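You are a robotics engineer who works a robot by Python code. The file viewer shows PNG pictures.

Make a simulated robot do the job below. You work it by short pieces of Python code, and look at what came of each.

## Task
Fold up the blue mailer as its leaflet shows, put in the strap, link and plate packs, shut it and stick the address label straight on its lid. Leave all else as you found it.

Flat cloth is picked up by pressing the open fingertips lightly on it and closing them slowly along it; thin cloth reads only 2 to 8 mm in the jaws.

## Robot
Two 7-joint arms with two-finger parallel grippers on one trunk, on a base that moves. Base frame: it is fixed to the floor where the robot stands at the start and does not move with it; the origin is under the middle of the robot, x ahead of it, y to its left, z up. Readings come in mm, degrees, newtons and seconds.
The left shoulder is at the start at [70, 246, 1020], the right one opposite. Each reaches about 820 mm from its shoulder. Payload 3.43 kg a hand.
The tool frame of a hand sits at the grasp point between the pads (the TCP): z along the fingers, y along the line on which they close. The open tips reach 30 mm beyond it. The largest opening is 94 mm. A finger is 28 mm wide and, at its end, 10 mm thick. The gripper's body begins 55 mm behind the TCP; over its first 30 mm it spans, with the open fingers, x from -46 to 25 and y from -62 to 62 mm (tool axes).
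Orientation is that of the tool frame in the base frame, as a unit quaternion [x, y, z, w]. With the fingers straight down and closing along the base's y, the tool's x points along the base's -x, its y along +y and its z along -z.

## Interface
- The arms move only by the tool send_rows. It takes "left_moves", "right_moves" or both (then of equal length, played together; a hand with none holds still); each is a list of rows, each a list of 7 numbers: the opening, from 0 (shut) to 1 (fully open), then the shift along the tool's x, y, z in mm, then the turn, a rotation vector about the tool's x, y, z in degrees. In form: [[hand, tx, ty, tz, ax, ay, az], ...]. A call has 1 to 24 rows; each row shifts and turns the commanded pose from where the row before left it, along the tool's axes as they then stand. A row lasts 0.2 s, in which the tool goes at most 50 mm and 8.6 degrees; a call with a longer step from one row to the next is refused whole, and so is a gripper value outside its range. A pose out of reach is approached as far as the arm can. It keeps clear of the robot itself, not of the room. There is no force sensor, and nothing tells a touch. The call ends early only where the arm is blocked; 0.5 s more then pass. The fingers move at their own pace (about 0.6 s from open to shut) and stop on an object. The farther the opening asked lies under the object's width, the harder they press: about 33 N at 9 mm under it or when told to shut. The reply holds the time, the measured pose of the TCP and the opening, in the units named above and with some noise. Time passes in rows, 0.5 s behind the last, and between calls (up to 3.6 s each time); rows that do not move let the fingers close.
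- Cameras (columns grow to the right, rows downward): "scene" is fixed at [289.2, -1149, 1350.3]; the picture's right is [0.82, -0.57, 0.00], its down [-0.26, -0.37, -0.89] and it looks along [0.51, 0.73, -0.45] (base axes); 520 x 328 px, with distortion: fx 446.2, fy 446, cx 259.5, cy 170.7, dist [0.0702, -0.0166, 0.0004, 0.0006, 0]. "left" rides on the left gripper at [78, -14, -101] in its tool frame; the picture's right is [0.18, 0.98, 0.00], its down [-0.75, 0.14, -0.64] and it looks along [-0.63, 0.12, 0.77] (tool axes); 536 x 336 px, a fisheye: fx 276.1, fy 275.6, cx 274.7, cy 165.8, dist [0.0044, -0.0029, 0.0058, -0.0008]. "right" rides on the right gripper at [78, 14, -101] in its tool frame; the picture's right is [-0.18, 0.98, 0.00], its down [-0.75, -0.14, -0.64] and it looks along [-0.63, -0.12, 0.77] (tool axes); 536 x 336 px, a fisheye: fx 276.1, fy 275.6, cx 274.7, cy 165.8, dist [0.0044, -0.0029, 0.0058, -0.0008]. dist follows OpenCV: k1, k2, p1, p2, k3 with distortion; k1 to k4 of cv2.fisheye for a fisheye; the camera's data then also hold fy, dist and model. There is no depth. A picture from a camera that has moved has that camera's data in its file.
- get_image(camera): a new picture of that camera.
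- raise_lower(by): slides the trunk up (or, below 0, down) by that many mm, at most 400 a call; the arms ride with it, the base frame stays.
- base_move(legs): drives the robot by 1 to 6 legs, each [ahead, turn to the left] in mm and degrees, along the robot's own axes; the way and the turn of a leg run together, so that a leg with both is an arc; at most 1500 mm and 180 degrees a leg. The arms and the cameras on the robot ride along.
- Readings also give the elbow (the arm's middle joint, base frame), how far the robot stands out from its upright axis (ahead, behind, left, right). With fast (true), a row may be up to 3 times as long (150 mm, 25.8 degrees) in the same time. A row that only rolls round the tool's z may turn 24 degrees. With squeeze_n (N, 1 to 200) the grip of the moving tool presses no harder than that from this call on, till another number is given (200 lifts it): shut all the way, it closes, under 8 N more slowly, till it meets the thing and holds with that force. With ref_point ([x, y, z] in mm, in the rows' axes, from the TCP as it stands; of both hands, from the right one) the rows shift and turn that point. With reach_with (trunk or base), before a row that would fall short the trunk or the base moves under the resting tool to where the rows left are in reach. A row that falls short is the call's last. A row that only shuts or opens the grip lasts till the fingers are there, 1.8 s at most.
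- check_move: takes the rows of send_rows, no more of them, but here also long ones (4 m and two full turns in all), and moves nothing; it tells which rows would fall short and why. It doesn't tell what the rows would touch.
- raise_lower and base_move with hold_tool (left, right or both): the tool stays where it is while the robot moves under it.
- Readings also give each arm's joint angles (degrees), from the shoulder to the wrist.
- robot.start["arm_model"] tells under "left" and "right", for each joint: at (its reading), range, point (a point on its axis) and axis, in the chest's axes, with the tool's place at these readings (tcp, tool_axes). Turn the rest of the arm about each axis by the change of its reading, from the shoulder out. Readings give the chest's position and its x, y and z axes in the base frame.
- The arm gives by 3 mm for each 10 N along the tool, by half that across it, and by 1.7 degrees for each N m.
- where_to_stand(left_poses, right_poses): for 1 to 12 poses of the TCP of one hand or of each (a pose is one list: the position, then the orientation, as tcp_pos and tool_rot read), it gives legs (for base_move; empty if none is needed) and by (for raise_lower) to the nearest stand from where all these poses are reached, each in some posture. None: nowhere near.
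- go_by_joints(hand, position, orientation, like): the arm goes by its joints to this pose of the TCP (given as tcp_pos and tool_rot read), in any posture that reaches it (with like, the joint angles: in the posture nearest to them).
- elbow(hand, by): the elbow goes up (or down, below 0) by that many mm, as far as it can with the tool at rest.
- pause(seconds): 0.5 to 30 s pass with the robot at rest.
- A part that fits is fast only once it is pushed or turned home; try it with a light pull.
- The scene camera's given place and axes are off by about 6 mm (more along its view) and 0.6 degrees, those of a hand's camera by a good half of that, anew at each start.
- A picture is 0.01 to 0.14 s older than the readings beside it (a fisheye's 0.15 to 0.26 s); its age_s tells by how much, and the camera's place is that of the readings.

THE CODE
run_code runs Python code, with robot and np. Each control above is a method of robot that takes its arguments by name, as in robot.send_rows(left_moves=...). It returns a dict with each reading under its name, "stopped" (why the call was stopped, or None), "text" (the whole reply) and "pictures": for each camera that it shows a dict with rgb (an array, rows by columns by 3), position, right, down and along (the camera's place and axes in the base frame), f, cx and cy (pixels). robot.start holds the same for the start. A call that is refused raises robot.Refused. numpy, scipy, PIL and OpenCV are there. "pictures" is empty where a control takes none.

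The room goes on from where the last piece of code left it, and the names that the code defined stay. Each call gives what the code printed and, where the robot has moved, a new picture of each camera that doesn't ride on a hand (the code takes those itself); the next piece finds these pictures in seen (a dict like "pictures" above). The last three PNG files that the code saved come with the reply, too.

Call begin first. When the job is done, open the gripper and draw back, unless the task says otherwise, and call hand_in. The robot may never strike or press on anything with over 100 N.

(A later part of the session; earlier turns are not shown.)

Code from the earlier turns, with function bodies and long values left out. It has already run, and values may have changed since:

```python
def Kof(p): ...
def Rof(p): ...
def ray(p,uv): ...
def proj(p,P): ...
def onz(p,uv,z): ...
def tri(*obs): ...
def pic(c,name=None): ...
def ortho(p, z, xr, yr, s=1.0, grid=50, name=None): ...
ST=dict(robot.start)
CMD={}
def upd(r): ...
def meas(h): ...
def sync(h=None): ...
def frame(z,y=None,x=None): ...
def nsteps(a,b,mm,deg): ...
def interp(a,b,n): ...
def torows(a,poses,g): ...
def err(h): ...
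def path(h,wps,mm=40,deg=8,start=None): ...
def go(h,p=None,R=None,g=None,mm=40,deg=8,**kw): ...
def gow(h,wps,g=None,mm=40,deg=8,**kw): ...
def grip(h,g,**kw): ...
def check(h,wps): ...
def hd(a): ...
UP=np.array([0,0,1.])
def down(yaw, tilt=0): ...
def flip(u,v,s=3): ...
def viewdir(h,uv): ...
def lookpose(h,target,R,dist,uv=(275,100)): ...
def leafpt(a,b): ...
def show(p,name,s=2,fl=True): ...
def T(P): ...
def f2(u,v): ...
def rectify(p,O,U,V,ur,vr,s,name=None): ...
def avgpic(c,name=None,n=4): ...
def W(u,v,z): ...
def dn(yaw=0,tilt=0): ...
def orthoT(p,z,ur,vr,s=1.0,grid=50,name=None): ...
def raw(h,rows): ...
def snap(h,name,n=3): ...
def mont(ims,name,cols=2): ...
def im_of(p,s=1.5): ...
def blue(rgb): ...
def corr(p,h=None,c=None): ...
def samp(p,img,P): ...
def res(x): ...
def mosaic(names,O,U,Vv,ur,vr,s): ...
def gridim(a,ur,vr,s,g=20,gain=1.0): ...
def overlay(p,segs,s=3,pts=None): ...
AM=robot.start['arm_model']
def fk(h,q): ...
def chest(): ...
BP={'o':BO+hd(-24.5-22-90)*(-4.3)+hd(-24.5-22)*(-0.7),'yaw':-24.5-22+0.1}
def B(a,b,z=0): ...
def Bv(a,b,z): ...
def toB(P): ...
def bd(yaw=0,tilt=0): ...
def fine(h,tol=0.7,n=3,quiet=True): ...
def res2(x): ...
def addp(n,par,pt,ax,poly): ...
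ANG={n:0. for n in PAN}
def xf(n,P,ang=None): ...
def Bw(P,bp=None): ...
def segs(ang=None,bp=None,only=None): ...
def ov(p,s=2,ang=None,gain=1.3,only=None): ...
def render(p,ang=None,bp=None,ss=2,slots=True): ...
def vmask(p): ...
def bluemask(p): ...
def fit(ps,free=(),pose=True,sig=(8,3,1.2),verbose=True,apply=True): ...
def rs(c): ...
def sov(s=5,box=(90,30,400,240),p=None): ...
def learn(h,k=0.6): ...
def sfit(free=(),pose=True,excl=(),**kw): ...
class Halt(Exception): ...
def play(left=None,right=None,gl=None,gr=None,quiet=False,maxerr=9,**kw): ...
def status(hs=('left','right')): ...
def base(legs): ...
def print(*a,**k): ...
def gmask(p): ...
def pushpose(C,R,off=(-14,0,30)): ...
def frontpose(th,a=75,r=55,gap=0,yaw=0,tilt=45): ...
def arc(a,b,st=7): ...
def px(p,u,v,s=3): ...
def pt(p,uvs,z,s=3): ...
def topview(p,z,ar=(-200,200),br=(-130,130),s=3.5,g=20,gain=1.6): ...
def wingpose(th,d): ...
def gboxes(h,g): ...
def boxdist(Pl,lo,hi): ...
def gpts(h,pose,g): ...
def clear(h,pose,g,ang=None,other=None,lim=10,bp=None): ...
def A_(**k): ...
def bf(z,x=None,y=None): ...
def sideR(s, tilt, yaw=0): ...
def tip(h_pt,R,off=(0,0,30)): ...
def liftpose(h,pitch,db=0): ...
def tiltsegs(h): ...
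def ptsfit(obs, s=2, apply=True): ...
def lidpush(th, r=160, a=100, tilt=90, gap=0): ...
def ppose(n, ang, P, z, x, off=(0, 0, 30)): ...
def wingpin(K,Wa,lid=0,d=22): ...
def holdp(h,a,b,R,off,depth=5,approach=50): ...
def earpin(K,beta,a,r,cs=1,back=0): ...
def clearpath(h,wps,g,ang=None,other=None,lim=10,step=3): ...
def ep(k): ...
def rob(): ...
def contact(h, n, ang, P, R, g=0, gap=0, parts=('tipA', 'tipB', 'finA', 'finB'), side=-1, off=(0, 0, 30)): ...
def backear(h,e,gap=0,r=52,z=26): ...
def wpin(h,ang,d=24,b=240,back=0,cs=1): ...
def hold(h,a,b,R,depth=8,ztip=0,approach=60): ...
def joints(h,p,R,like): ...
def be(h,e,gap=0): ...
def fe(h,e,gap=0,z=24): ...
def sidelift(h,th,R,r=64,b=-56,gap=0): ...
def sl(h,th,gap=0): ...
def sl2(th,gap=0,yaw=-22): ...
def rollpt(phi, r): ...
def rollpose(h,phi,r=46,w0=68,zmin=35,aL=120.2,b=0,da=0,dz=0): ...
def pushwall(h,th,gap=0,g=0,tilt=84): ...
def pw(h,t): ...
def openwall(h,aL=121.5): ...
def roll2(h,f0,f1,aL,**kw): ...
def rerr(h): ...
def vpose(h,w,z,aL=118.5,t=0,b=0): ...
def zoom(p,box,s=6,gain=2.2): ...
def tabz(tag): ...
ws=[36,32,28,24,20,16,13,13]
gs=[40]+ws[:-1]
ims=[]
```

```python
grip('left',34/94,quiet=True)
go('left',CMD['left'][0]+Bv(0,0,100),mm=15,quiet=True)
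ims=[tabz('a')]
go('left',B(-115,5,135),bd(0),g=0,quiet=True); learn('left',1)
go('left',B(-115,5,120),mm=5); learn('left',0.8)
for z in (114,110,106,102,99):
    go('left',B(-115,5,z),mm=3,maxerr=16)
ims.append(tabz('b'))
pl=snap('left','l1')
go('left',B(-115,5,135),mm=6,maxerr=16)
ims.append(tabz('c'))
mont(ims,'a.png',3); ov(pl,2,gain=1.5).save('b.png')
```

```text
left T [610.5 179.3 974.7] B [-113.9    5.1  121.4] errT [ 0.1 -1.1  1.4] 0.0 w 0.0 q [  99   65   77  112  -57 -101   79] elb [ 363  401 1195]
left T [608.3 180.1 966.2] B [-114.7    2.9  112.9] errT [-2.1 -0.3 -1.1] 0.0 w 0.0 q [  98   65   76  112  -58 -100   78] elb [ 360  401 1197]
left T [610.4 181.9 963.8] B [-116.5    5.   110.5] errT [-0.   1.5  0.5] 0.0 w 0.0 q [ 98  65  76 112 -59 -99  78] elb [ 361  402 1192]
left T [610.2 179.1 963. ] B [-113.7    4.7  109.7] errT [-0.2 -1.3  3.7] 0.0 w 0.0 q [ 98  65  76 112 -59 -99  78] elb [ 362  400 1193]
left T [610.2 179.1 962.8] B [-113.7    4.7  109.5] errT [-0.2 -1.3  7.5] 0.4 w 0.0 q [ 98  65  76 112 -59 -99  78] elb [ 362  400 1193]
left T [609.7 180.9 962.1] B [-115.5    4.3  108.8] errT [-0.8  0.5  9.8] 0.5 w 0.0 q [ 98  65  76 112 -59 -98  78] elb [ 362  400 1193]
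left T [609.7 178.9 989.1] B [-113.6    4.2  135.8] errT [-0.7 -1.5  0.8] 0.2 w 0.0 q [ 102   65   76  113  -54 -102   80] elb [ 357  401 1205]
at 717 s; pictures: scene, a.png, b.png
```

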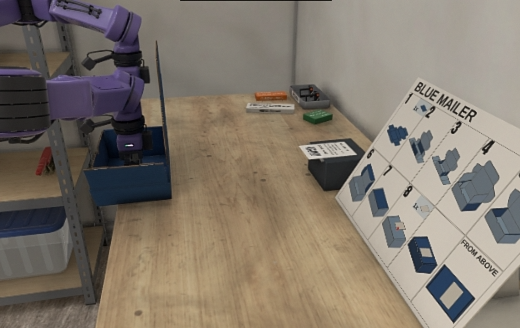

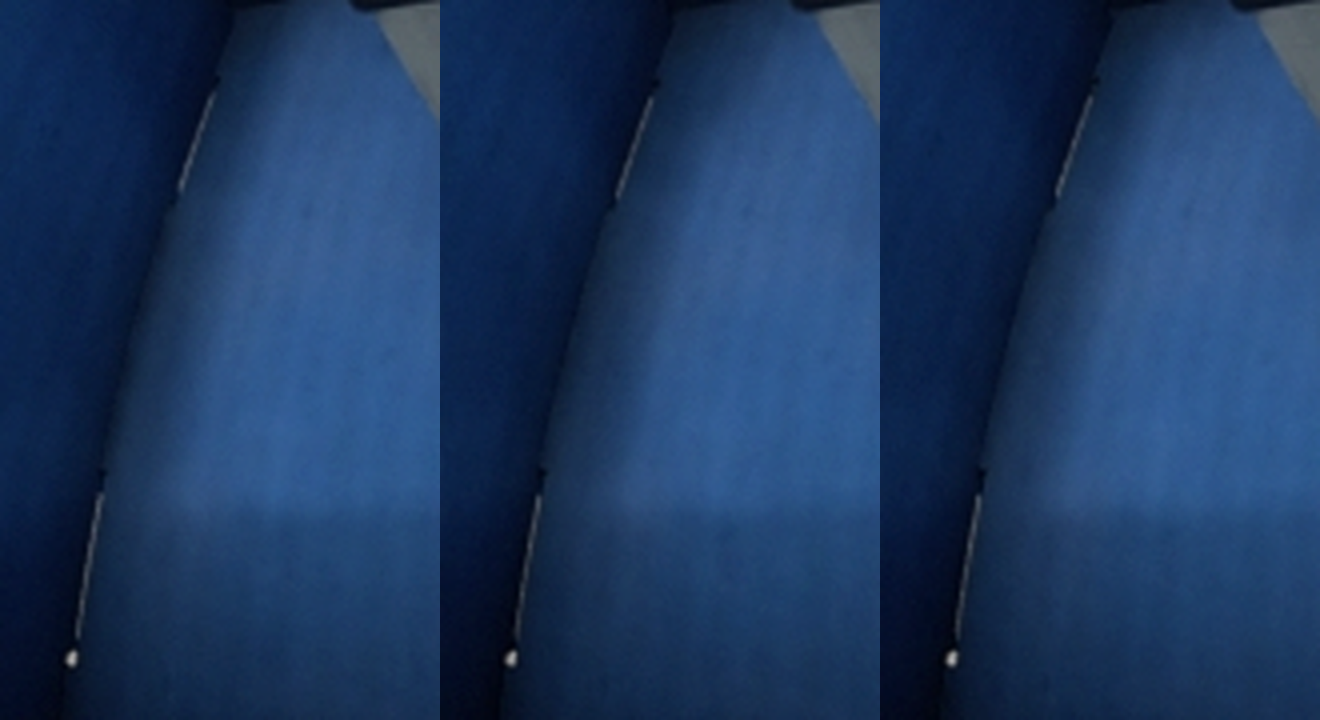

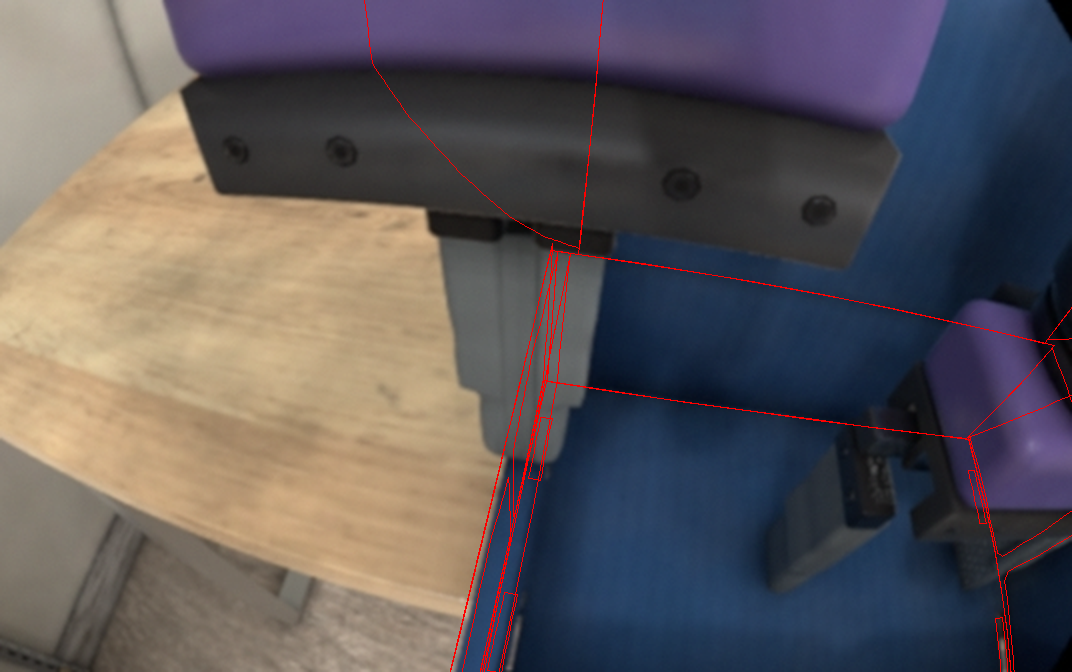

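```python
ANG['Sr']=46
go('right',CMD['right'][0]+Bv(0,0,20),mm=6,quiet=True)
wl=[(B(44,-5,200),bd(0)),(B(200,-10,215),sideR(1,15)),(B(320,0,190),sideR(1,40))]
clearpath('right',wl,1,other=(meas('left'),0),lim=15)
a1=pw('right',47); a0=(a1[0]+Bv(22,0,3),a1[1])
w2=[(B(340,0,130),sideR(1,65)),(a0[0]+Bv(70,0,15),a0[1]),a0]
print(check('right',wl+w2+[pw('right',t) for t in (52,70,88)]+[rollpose('right',f)[0] for f in (10,30,60,90,120,150,180)]+[vpose('right',12,4)])['text'])
gow('right',wl)
go('left',B(-44,0,150),bd(0),g=1,quiet=True)
pl=snap('left','l1'); pr=snap('right','r1')
mont([ov(pl,1.5,gain=1.8),ov(pr,1.5,gain=1.5)],'a.png')
```

```text
every row is in reach
right T [ 611.2 -254.5 1044.5] B [319.7  -5.3 191.2] errT [-5.3  0.1  1.2] 0.3 w 93.9 q [ 83  66  99 112 -40 -78  60] elb [ 360 -591 1172]
at 725 s; pictures: scene, a.png
```

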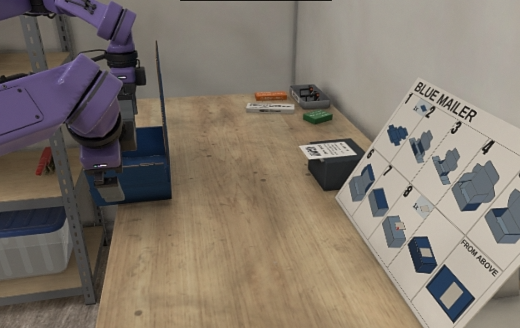

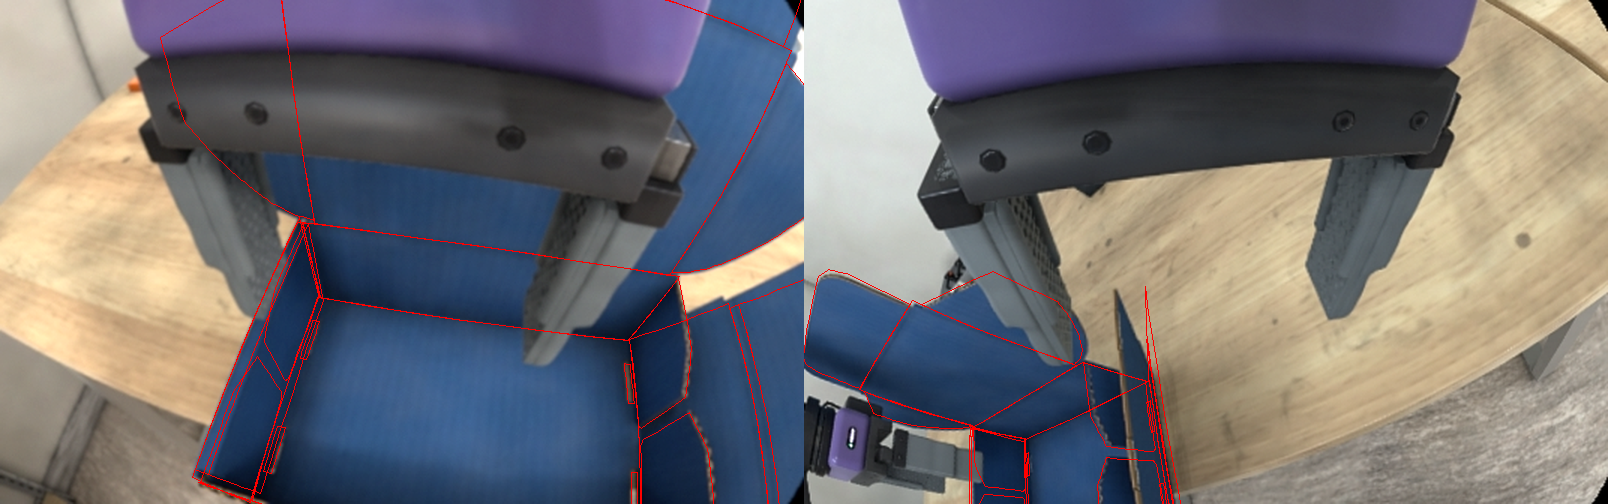

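```python
ANG['Sr']=52
hold('left',-42,0,bd(0),approach=60)
a1=pw('right',52); a0=(a1[0]+Bv(25,0,0),a1[1])
w2=[(B(340,0,130),sideR(1,65)),(a0[0]+Bv(70,0,15),a0[1]),a0]
clearpath('right',w2,0,lim=15,step=2)
gow('right',w2[:2],g=0); learn('right',0.9); go('right',*a0,mm=20); learn('right')
gow('right',[pw('right',t) for t in arc(52,88,4)],mm=8)
ANG['Sr']=88
pl=snap('left','l1'); pr=snap('right','r1')
mont([ov(pl,1.5,gain=2),ov(pr,1.5,gain=1.5)],'a.png')
```

```text
left T [608.1 106.2 882.6] B [-40.9   0.8  29.3] errT [ 0.8 -1.1  7.3] 0.7 w 93.5 q [ 90  51  69 108 -73 -83  84] elb [ 422  355 1191]
right T [ 613.1 -223.7  925.5] B [289.   -2.6  72.2] errT [-2.7  1.   4. ] 0.2 w 0.0 q [ 53  61 101  98 -13 -58   6] elb [ 358 -580 1095]
right T [ 613.4 -155.1  904.3] B [220.5  -0.6  51. ] errT [-0.6 -0.4 -2.2] 0.4 w 0.0 q [ 54  51  97  96 -18 -49   5] elb [ 388 -549 1078]
right T [613.7 -92.7 919.3] B [158.    1.3  66. ] errT [ 1.4 -2.7 -1. ] 0.2 w 0.0 q [ 47  42 104  92 -12 -48  -2] elb [ 396 -514 1034]
at 736 s; pictures: scene, a.png
```

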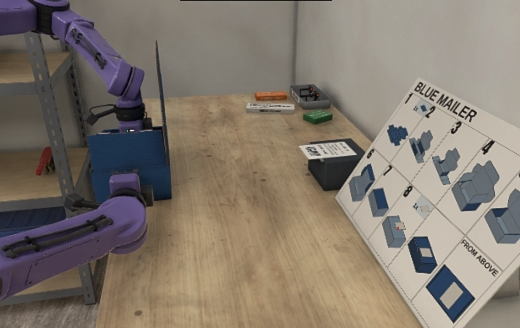

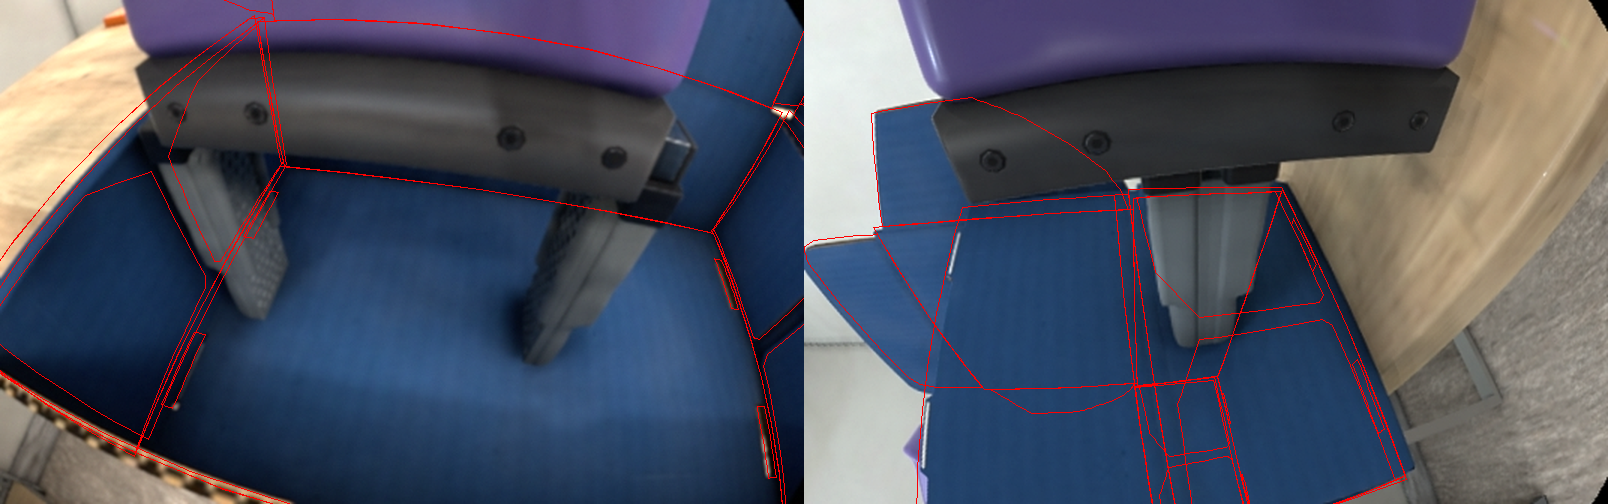

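```python
openwall('right',aL=120.5)
rp=[rollpose('right',f,aL=120.7,da=-1.5) for f in arc(5,90,4)]
play(right=[r[0] for r in rp],gr=[68/94]*len(rp))
ANG.update(Sr=90,Pr=45,Ir=45)
pl=snap('left','l1'); pr=snap('right','r1')
mont([ov(pl,1.5,gain=2),ov(pr,1.5,gain=1.6)],'a.png')
```

```text
right T [612.7 -87.7 950.5] B [153.1   0.5  97.2] errT [ 0.6 -3.8 -2.8] 0.5 w 68.8 q [ 48  42 105  94 -10 -47  -2] elb [ 399 -515 1037]
right T [613.2 -50.8 942.1] B [116.2   1.9  88.8] errT [ 2.  -3.8  1.3] 0.2 w 69.2 q [102  26  60 101 -46 -35  57] elb [ 485 -446 1227]
at 743 s; pictures: scene, a.png
```

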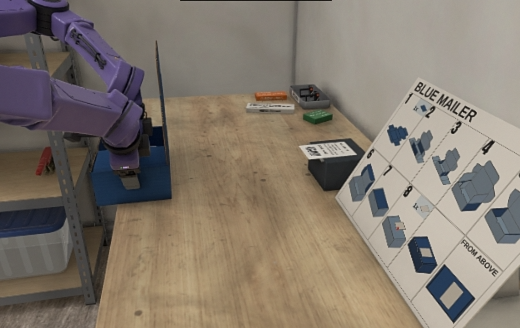

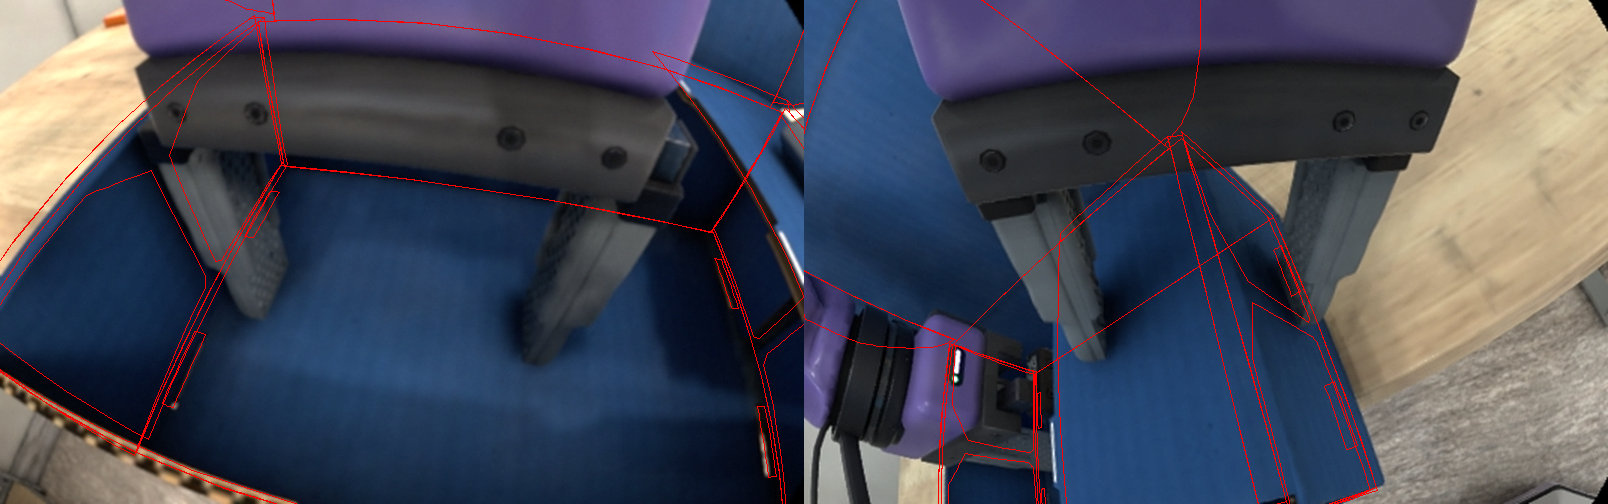

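```python
roll2('right',93,150,117.2)
go('right',*vpose('right',46,30,aL=116.5,t=3),g=46/94,mm=8,deg=4)
go('right',*vpose('right',46,12,aL=116.5),mm=8)
def tabzl(tag):
    p=snap('left','l_'+tag); return zoom(p,(426,150,536,330),4)
ims=[tabzl('a')]
ws=[42,38,34,30,26,22,18,14,12,12]; gs=[46]+ws[:-1]
play(right=[vpose('right',w,12,aL=118) for w in ws],gr=[w/94 for w in gs]); print(rerr('right'))
grip('right',0); print(rerr('right'))
ANG.update(Sr=90,Pr=90,Ir=90)
ims.append(tabzl('b')); pr=snap('right','r1')
mont(ims,'a.png',2); ov(pr,2.5,gain=1.8).save('b.png')
```

```text
right T [612.2 -46.7 921.1] B [112.1   1.   67.8] errT [ 1.1 -4.  -0.2] 0.5 w 36.8 q [114   5  50  92 -42 -51  77] elb [ 492 -342 1284]
right T [612.  -37.5 915.9] B [102.8   1.1  62.6] errT [ 1.3 -7.7  1.4] 0.4 w 47.8 q [114  -4  49  85 -38 -61  83] elb [ 488 -296 1286]
STOPPED None
right T [612.9 -36.5 898.4] B [101.9   2.   45.1] errT [ 2.2 -8.3  3.1] 0.3 w 49.0 q [112  -8  47  81 -37 -62  83] elb [ 487 -281 1275]
Traceback (most recent call last):
  File "code141", line 3, in <module>
    go('right',*vpose('right',46,12,aL=116.5),mm=8)
    ~~^^^^^^^^^^^^^^^^^^^^^^^^^^^^^^^^^^^^^^^^^^^^^
  File "code4", line 58, in go
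    return play(**{h:path(h,[(p,R)],mm,deg),'g'+h[0]:g},**kw)
  File "code38", line 23, in play
    print('STOPPED',r['stopped']); status(hs); raise Halt('stopped or far off')
                                               ^^^^^^^^^^^^^^^^^^^^^^^^^^^^^^^^
Halt: stopped or far off
at 750 s; pictures: scene
```

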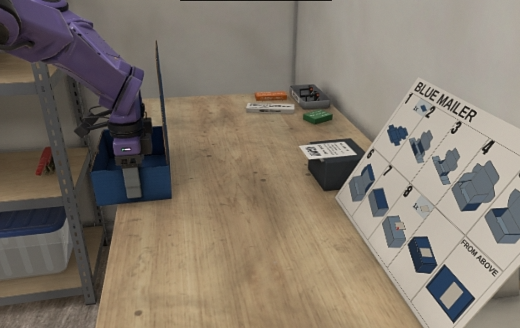

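```python
ANG.update(Sr=90,Pr=75,Ir=75)
pl=snap('left','l1'); pr=snap('right','r1'); print(rerr('right')); status()
mont([ov(pl,1.5,gain=2),ov(pr,1.5,gain=1.6)],'a.png'); sov(5,box=(60,30,260,240)).save('s.png')
```

```text
[ 0.3 -0.2  0.1]
left T [607.7 106.6 882.6] B [-41.3   0.4  29.3] errT [ 0.4 -0.7  7.3] 0.6 w 93.0 q [ 92  52  69 109 -71 -85  84] elb [ 415  360 1181]
right T [612.9 -36.3 898.2] B [101.7   2.   44.9] errT [ 2.2 -8.1  2.9] 0.3 w 48.9 q [112  -8  47  81 -37 -62  83] elb [ 487 -281 1275]
at 751 s; pictures: scene, a.png, s.png
```

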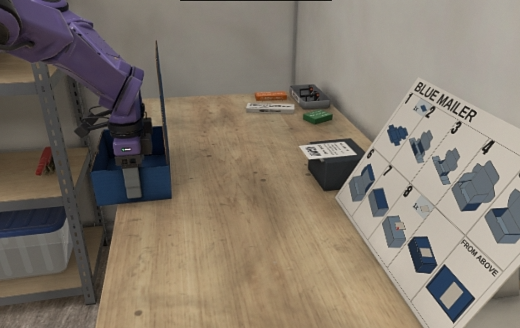

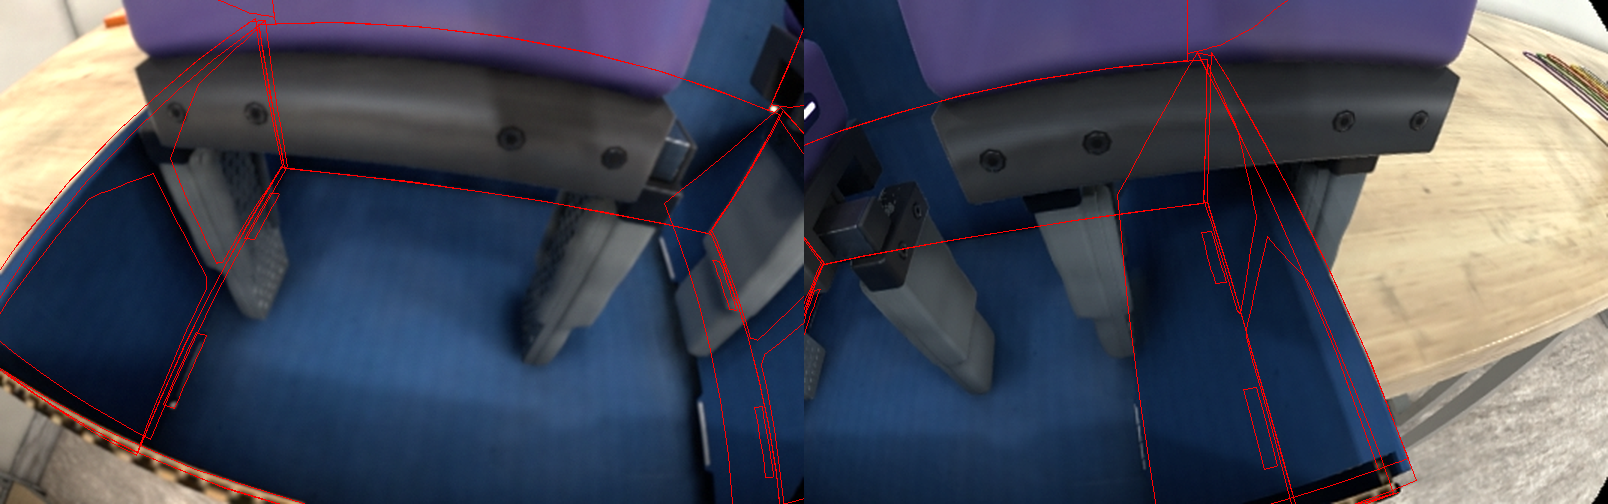

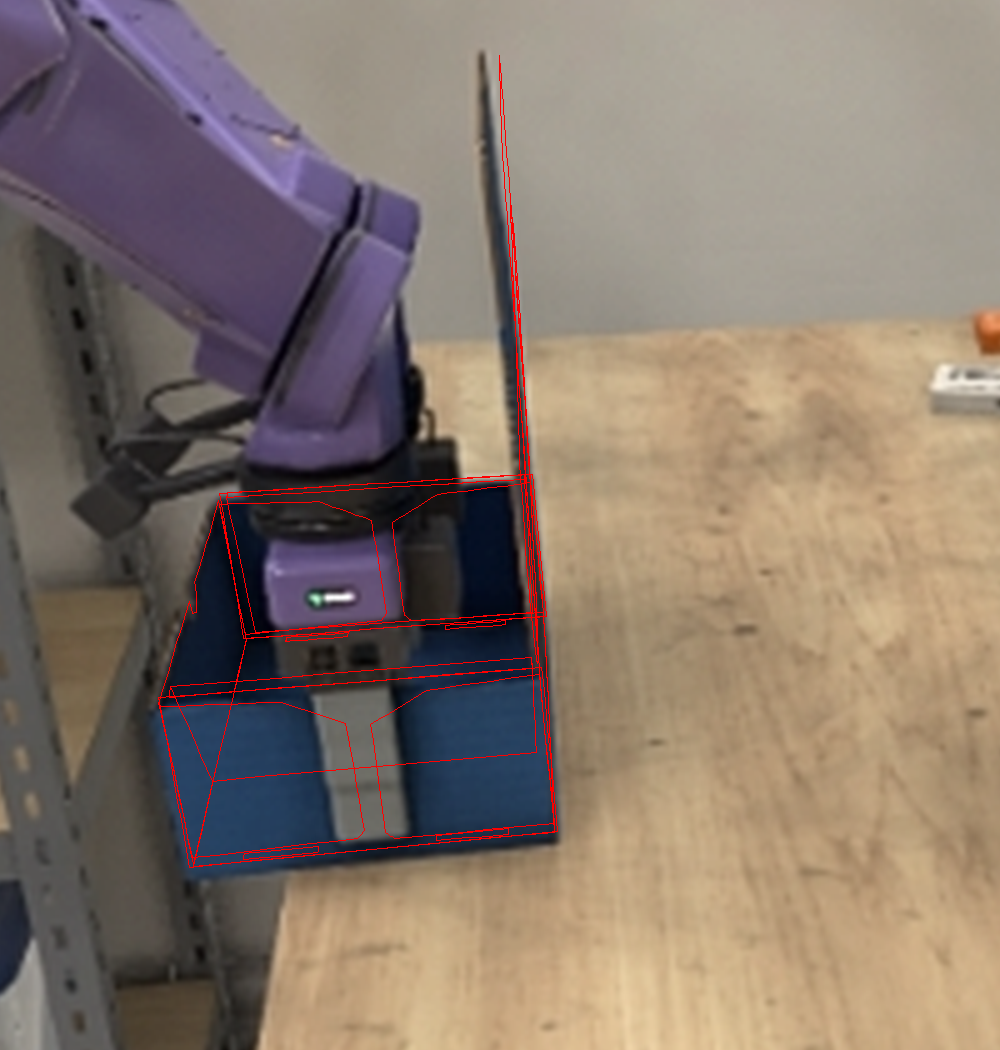

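```python
ws=[46,42,38,34,30,26,22,18,14,13,13]; gs=[46]+ws[:-1]
play(right=[vpose('right',w,10,aL=120.5) for w in ws],gr=[w/94 for w in gs],maxerr=12); print(rerr('right'))
grip('right',0,maxerr=12); print(rerr('right'))
ANG.update(Sr=90,Pr=90,Ir=90)
ims=[tabzl('b')]; pr=snap('right','r1')
mont([ims[0],zoom(pr,(220,156,380,336),4)],'a.png',2)
```

```text
right T [610.9 -50.1 894.7] B [115.4  -0.4  41.4] errT [-0.4 -1.4  1.4] 1.5 w 19.4 q [113  -5  46  85 -39 -58  82] elb [ 488 -295 1277]
[ 0.2  1.4 -0.1]
right T [613.3 -50.6 894.9] B [116.    2.   41.6] errT [ 2.1 -2.   1.6] 0.8 w 16.6 q [113  -5  46  85 -38 -59  82] elb [ 487 -297 1282]
[ 0.2  0.7 -0.1]
Traceback (most recent call last):
  File "code143", line 5, in <module>
    ims=[tabzl('b')]; pr=snap('right','r1')
         ^^^^^
NameError: name 'tabzl' is not defined
at 755 s; pictures: scene
```

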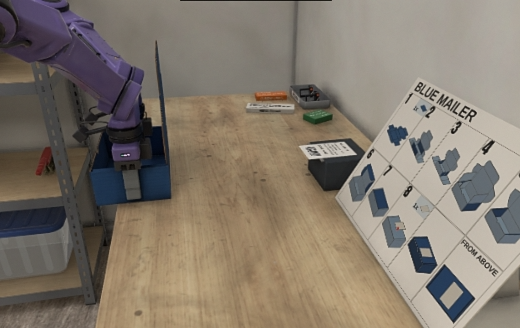

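```python
def tabzl(tag):
    p=snap('left','l_'+tag); return zoom(p,(426,150,536,330),4)
ims=[tabzl('a')]
grip('right',23/94,maxerr=12)
go('right',CMD['right'][0]+Bv(0,0,-2),mm=3)
grip('right',0,maxerr=12); print(rerr('right'))
ims.append(tabzl('b')); pr=snap('right','r1')
mont(ims+[zoom(pr,(230,156,340,336),4)],'a.png',3)
```

```text
right T [610.5 -49.  891.5] B [114.3  -0.8  38.2] errT [-0.8 -0.3 -1.8] 0.1 w 23.3 q [113  -5  46  85 -39 -60  83] elb [ 488 -292 1276]
right T [610.6 -50.7 890.5] B [116.1  -0.7  37.2] errT [-0.6 -2.1 -0.8] 0.3 w 23.3 q [112  -5  46  85 -39 -60  83] elb [ 491 -295 1277]
right T [611.7 -54.2 888.8] B [119.6   0.3  35.5] errT [ 0.4 -5.6 -2.5] 0.3 w 12.9 q [113  -5  46  85 -40 -60  83] elb [ 489 -296 1276]
[ 0.2 -0.2 -0.1]
at 758 s; pictures: scene, a.png
```

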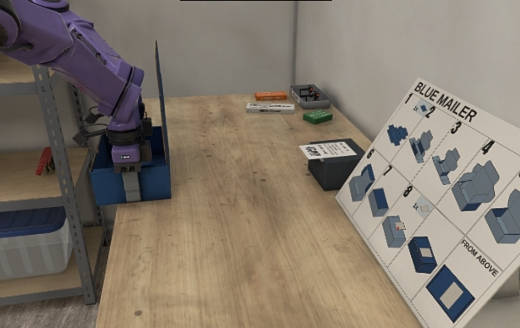

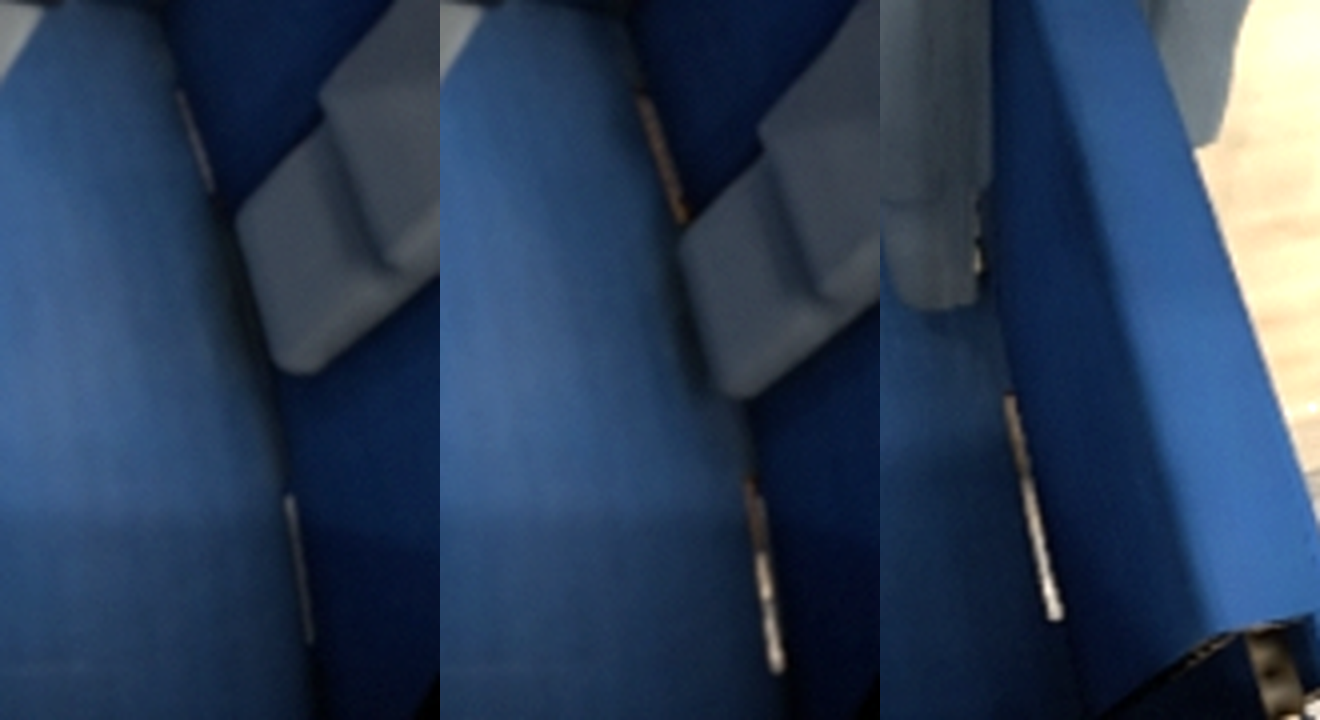

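```python
go('right',CMD['right'][0]+Bv(1.5,0,-10),mm=2,maxerr=14)
ims=[]
for w in (7,10.5,14,17.5,21,25):
    grip('right',w/94,maxerr=14); ims.append(tabzl('w%d'%w))
mont([i.resize((330,540)) for i in ims],'a.png',3)
```

```text
right T [611.8 -54.2 888.7] B [119.5   0.4  35.4] errT [ 0.5 -4.   7.4] 0.4 w 12.9 q [112  -5  46  84 -39 -60  83] elb [ 491 -293 1277]
right T [611.9 -52.3 889.2] B [117.6   0.5  35.9] errT [ 0.6 -2.1  7.9] 0.4 w 13.3 q [112  -5  46  84 -39 -60  83] elb [ 489 -294 1273]
right T [611.7 -53.1 884.4] B [118.5   0.3  31.1] errT [ 0.4 -3.   3.1] 0.2 w 13.6 q [112  -6  46  84 -40 -59  83] elb [ 491 -291 1272]
right T [611.9 -51.1 883.9] B [116.4   0.6  30.6] errT [ 0.6 -0.9  2.6] 0.2 w 15.4 q [112  -6  45  84 -40 -59  83] elb [ 492 -292 1271]
right T [611.9 -51.3 883.8] B [116.6   0.5  30.5] errT [ 0.6 -1.1  2.5] 0.3 w 19.7 q [112  -5  45  84 -40 -59  83] elb [ 492 -292 1271]
right T [611.8 -53.5 883.2] B [118.9   0.4  29.9] errT [ 0.5 -3.4  1.9] 0.3 w 19.9 q [112  -5  45  85 -40 -58  83] elb [ 493 -294 1274]
right T [611.7 -53.6 883.3] B [118.9   0.3  30. ] errT [ 0.4 -3.4  2. ] 0.1 w 24.0 q [112  -6  45  84 -40 -59  83] elb [ 490 -288 1271]
at 766 s; pictures: scene, a.png
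```

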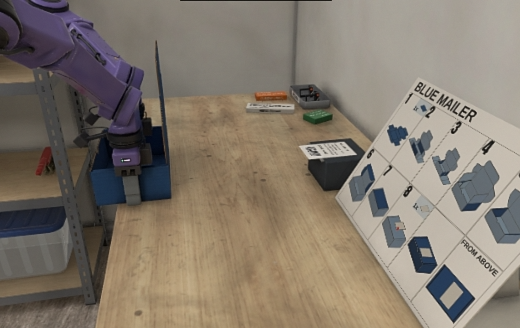

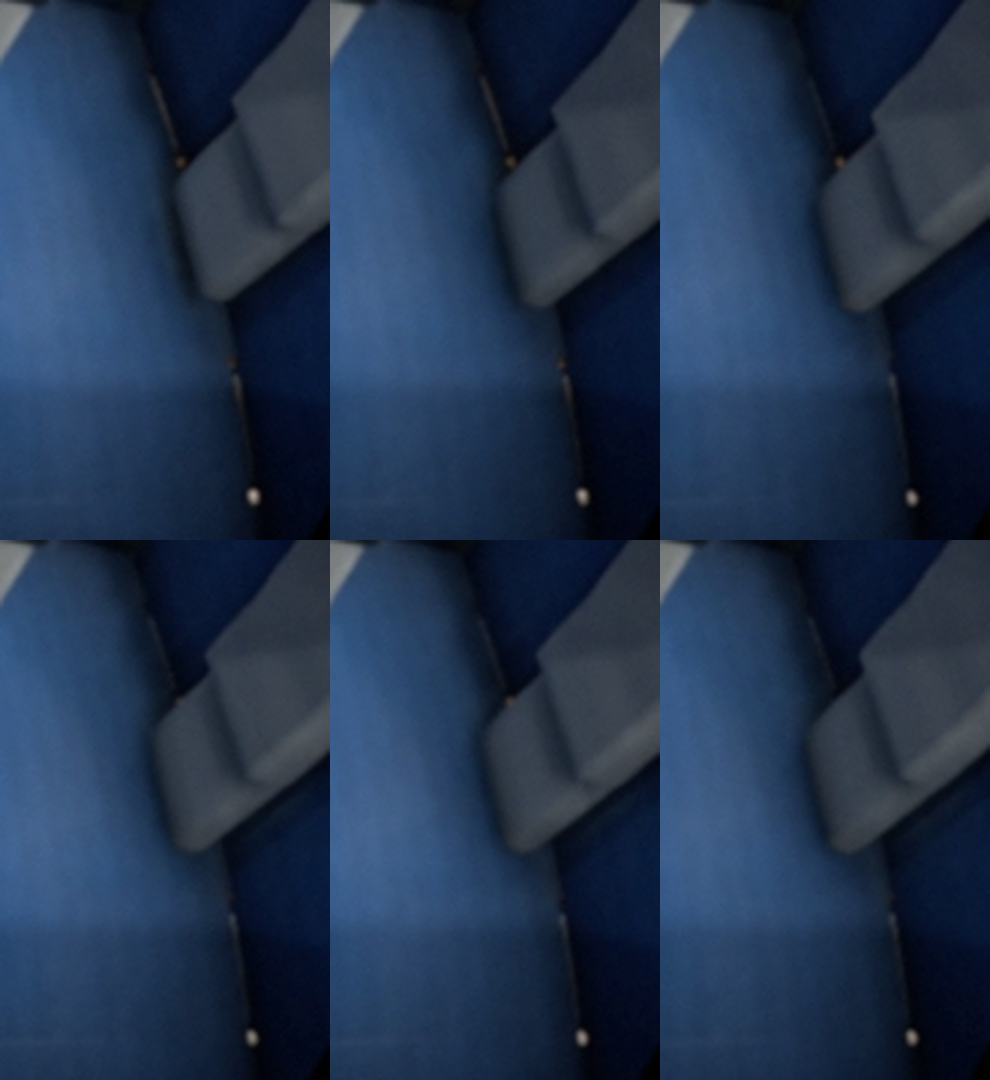

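```python
go('right',CMD['right'][0]+Bv(0,0,6),mm=3,quiet=True)
grip('right',36/94,quiet=True)
go('right',CMD['right'][0]+Bv(0,0,100),mm=15,quiet=True)
ims=[tabzl('a')]
go('right',B(117,5,135),bd(0),g=0,quiet=True); learn('right',1)
go('right',B(117,5,120),mm=5); learn('right',0.8)
for z in (112,106,102,99):
    go('right',B(117,5,z),mm=3,maxerr=16)
ims.append(tabzl('b'))
go('right',B(117,5,135),mm=6,maxerr=16)
ims.append(tabzl('c')); mont(ims,'a.png',3)
go('left',CMD['left'][0]+Bv(0,0,20),mm=6,quiet=True)
go('left',B(-42,-10,150),quiet=True); go('left',B(-200,-40,200))
go('right',B(10,-20,170),bd(0),g=1)
pr=snap('right','r1'); ov(pr,3,gain=2).save('b.png')
```

```text
right T [617.2 -51.2 972.7] B [116.7   5.9 119.4] errT [ 0.9  0.4 -0.6] 0.1 w 0.1 q [121  -2  51  87 -31 -69  83] elb [ 475 -312 1321]
right T [614.8 -50.5 963.4] B [115.9   3.5 110.1] errT [-1.5  1.  -1.9] 0.0 w 0.1 q [120  -2  50  87 -32 -68  83] elb [ 479 -303 1320]
right T [616.7 -52.  962.4] B [117.5   5.4 109.1] errT [ 0.4 -0.5  3.1] 0.2 w 0.1 q [120  -2  51  87 -33 -68  84] elb [ 481 -311 1314]
right T [616.6 -51.6 962.2] B [117.1   5.3 108.9] errT [ 0.3 -0.1  6.9] 0.4 w 0.1 q [120  -2  51  86 -33 -68  83] elb [ 479 -310 1311]
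right T [615.6 -50.4 963.2] B [115.9   4.4 109.9] errT [-0.7  1.1 10.9] 0.4 w 0.1 q [119  -2  51  86 -33 -68  83] elb [ 477 -308 1312]
right T [616.5 -51.8 988.1] B [117.3   5.2 134.8] errT [ 0.2 -0.3 -0.2] 0.1 w 0.1 q [123  -1  52  87 -30 -70  83] elb [ 472 -315 1328]
left T [ 563.3  265.1 1053.3] B [-200.8  -40.   200. ] errT [0.  0.8 0. ] 0.3 w 93.6 q [ 119   83   67  119  -46 -115   75] elb [ 275  433 1220]
right T [ 590.2   52.8 1020.6] B [ 12.  -18.4 167.3] errT [ 1.6 -2.  -2.7] 0.5 w 93.8 q [121 -17  57  71 -21 -79  89] elb [ 457 -230 1324]
at 784 s; pictures: scene, a.png, b.png
```

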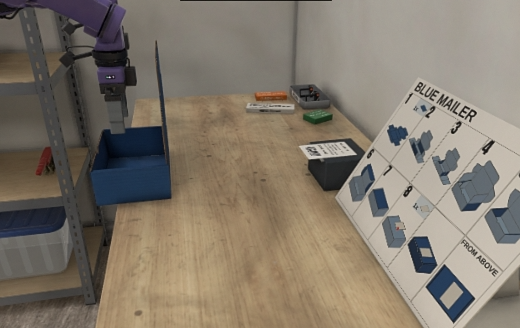

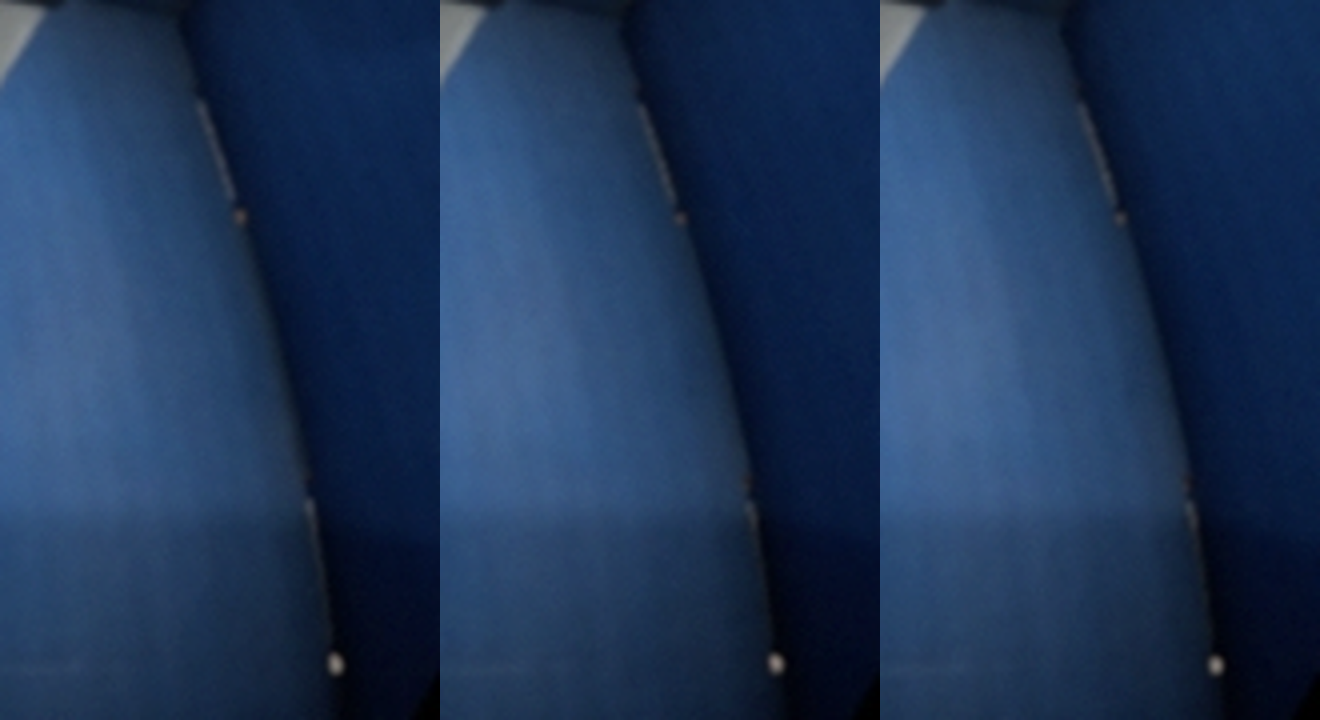

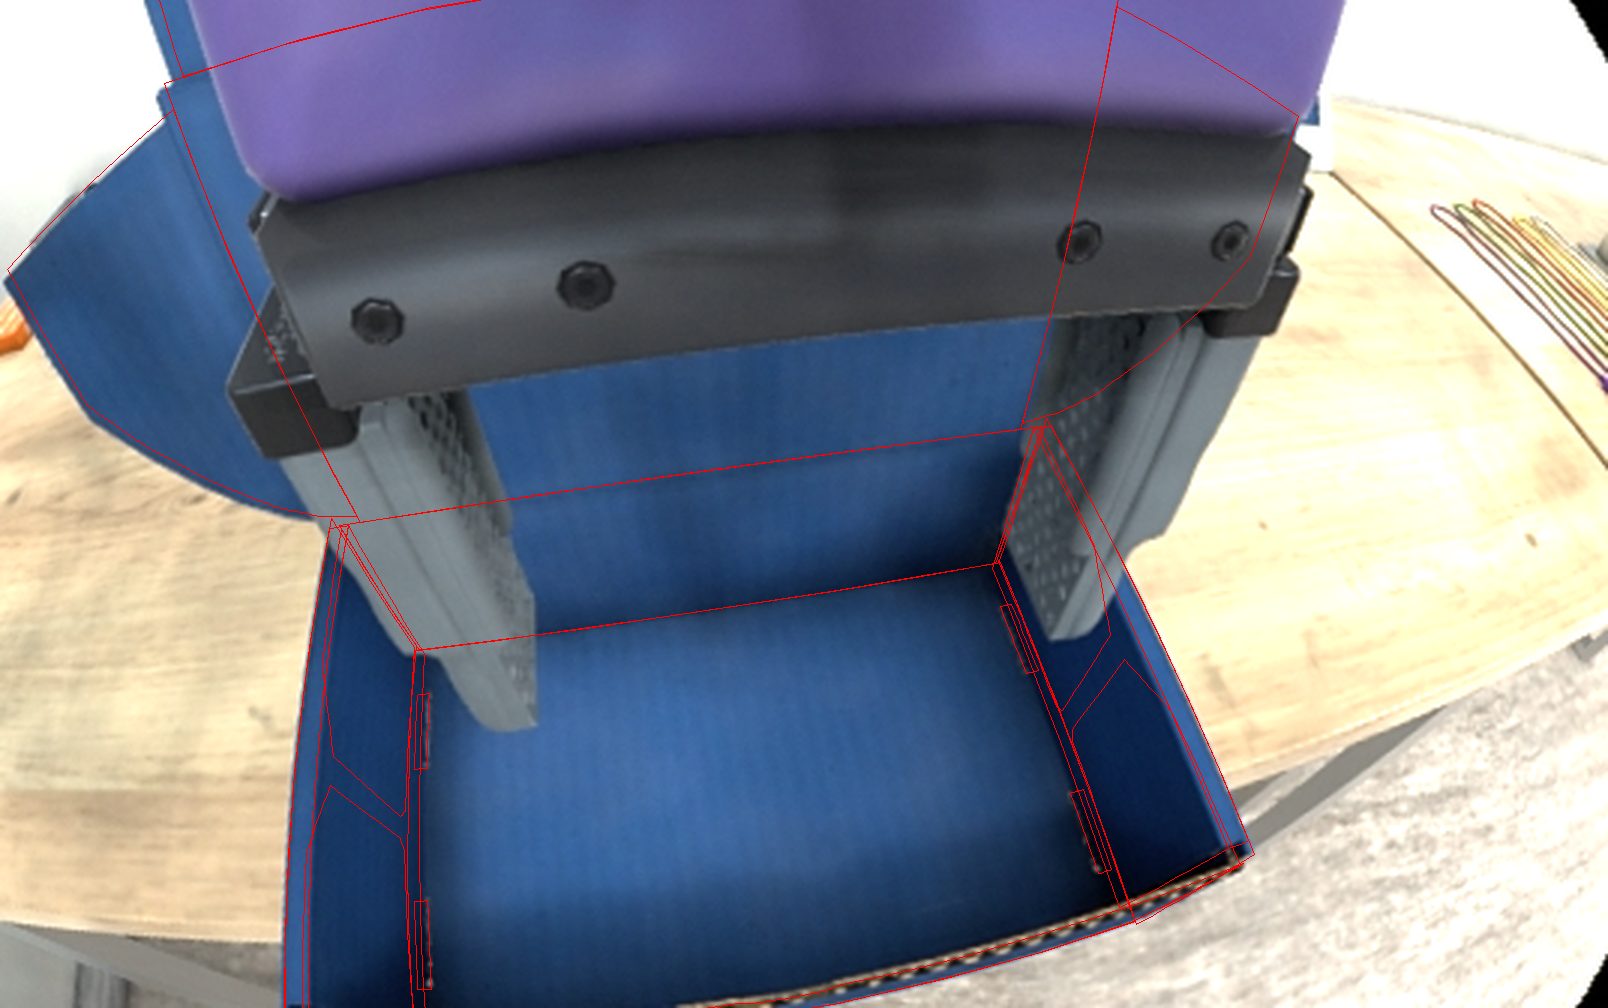

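```python
ps=avgpic('scene',n=2); q=corr(ps)
d=ray(q,[(295,50)])[0]; o=q['position']; t=(1255-T(o)[0])/T(d)[0]; print('corner',T(o+d*t))
print(ST['stands out'],ST['chest position'],ST['trunk travel left (down, up)'],ST["left joints allow a turn about the tool's z of"])
print(AM['left']['range'],AM['right']['range'])
print(check('right',[(B(150,-60,200),None),(W(520,-330,1080),dn(0,10))])['text'])
for yw in (90,-90):
    R=bd(yw); dT=W(242,105,0)
    print(yw,check('left',[(B(-120,-78,150),bd(yw/2)),(B(-45,-78,140),R),(B(-45,-78,75),R),(B(-45,-78,75)+dT,R)])['text'])
```

```text
corner [1255.  1085.2  927.3]
[500.0, 272.0, 599.0, 314.0] [92.9, -149.1, 1198.1] [-778.0, 62.0] [250.0, -100.0]
[[-66.0, 170.0], [-23.0, 147.0], [-147.0, 147.0], [2.0, 144.0], [-164.0, 164.0], [-164.0, 164.0], [-172.0, 172.0]] [[-66.0, 170.0], [-23.0, 147.0], [-147.0, 147.0], [2.0, 144.0], [-164.0, 164.0], [-164.0, 164.0], [-172.0, 172.0]]
every row is in reach
90 left hand would fall short: row 2, 3, 4 (row 2: the arm would meet the other arm; short by 4.0 mm and 2.0 degrees; another posture of the arm reaches the last pose; with reach_with the robot looks for a place from which the rows are in reach)
-90 left hand would fall short: row 2, 3, 4 (row 2: the arm would meet the other arm; short by 7.0 mm and 4.0 degrees; another posture of the arm reaches the last pose; with reach_with the robot looks for a place from which the rows are in reach)
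at 784 s; pictures: scene
```

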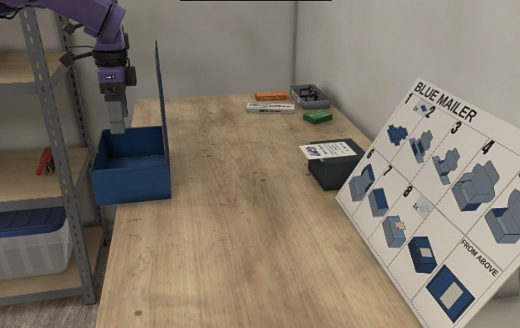

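```python
print(pt(pr,[(428,693),(427,768),(429,900),(430,985),(1072,792),(1098,868)],0))
print(pt(pr,[(1238,862),(1000,945),(700,1004)],78))
gow('right',[(B(150,-60,200),None),(W(520,-330,1080),dn(0,10))])
for yw in (90,-90):
    R=bd(yw); dT=W(242,105,0)
    print(yw,check('left',[(B(-120,-78,150),bd(yw/2)),(B(-45,-78,140),R),(B(-45,-78,75),R),(B(-45,-78,75)+dT,R)])['text'])
    clearpath('left',[(B(-120,-78,150),bd(yw/2)),(B(-45,-78,140),R),(B(-45,-78,75),R)],0.4,lim=12)
```

```text
[[-112.5   56.4    0. ]
 [-112.    25.1    0. ]
 [-111.6  -24.8    0. ]
 [-112.5  -54.6    0. ]
 [ 112.7  -24.6    0. ]
 [ 112.4  -54.     0. ]]
[[116.  -77.3  78. ]
 [ 49.1 -77.9  78. ]
 [-19.4 -77.   78. ]]
right T [ 526.  -317.5 1080.2] B [380.6 -92.  226.9] errT [0.4 3.3 0.2] 0.6 w 93.8 q [159  60  34 138 -49 -84  85] elb [ 297 -587 1333]
90 every row is in reach
-90 every row is in reach
at 787 s; pictures: scene
```

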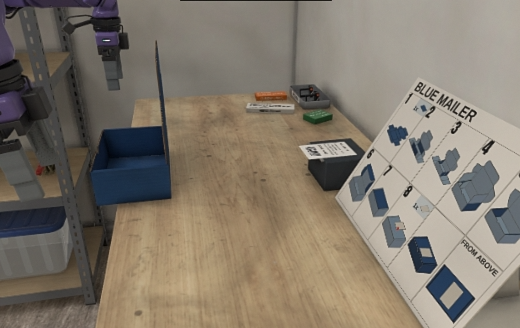

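```python
R=bd(-90)
gow('left',[(B(-120,-78,150),bd(-45)),(B(-45,-77.5,140),R)],g=0.4); learn('left',0.9)
go('left',B(-45,-77.5,72),mm=15); learn('left',0.9)
grip('left',0,squeeze_n=20)
p0=meas('left')[0]; dT=W(242,105,0)
go('left',CMD['left'][0]+dT+UP*1.0,mm=15)
BP['o']=BP['o']+(meas('left')[0]-p0)*[1,1,0]
grip('left',0.4,squeeze_n=200)
go('left',CMD['left'][0]+UP*75,mm=20,quiet=True)
go('left',B(-20,-70,175),bd(0,15),g=1)
pl=snap('left','l1'); ov(pl,2.5,gain=1.5).save('a.png'); print(T(BP['o']))
```

```text
left T [533.  108.4 992.3] B [-45.  -74.2 139. ] errT [ 3.3  0.1 -1. ] 0.3 w 37.3 q [106  63  71 130 -57 -98   6] elb [ 366  395 1226]
left T [528.  108.2 925.9] B [-44.9 -79.3  72.6] errT [-1.8 -0.1  0.6] 0.2 w 37.3 q [ 98  62  66 129 -72 -88   4] elb [ 376  391 1209]
left T [528.3 108.1 926.1] B [-44.8 -78.9  72.8] errT [ 0.2 -0.1  0.3] 0.1 w 7.1 q [ 98  62  66 129 -72 -88   4] elb [ 373  391 1212]
left T [771.9 217.4 928.4] B [-147.8  167.3   75.1] errT [ 3.6 -0.1  1.6] 0.5 w 7.0 q [ 90  39  74  62 -55 -90 -40] elb [ 458  311 1194]
left T [770.1 218.1 924.7] B [-45.6 -80.7  71.4] errT [ 1.8  0.7 -2.1] 0.3 w 38.0 q [ 88  39  77  62 -58 -91 -40] elb [ 457  314 1187]
left T [ 782.7  194.5 1026.1] B [-21.7 -68.6 172.8] errT [ 1.3  1.8 -2.2] 0.2 w 93.6 q [104  45  69  79 -63 -81  58] elb [ 435  338 1253]
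[851.9 174.5 853.3]
at 802 s; pictures: scene, a.png
```

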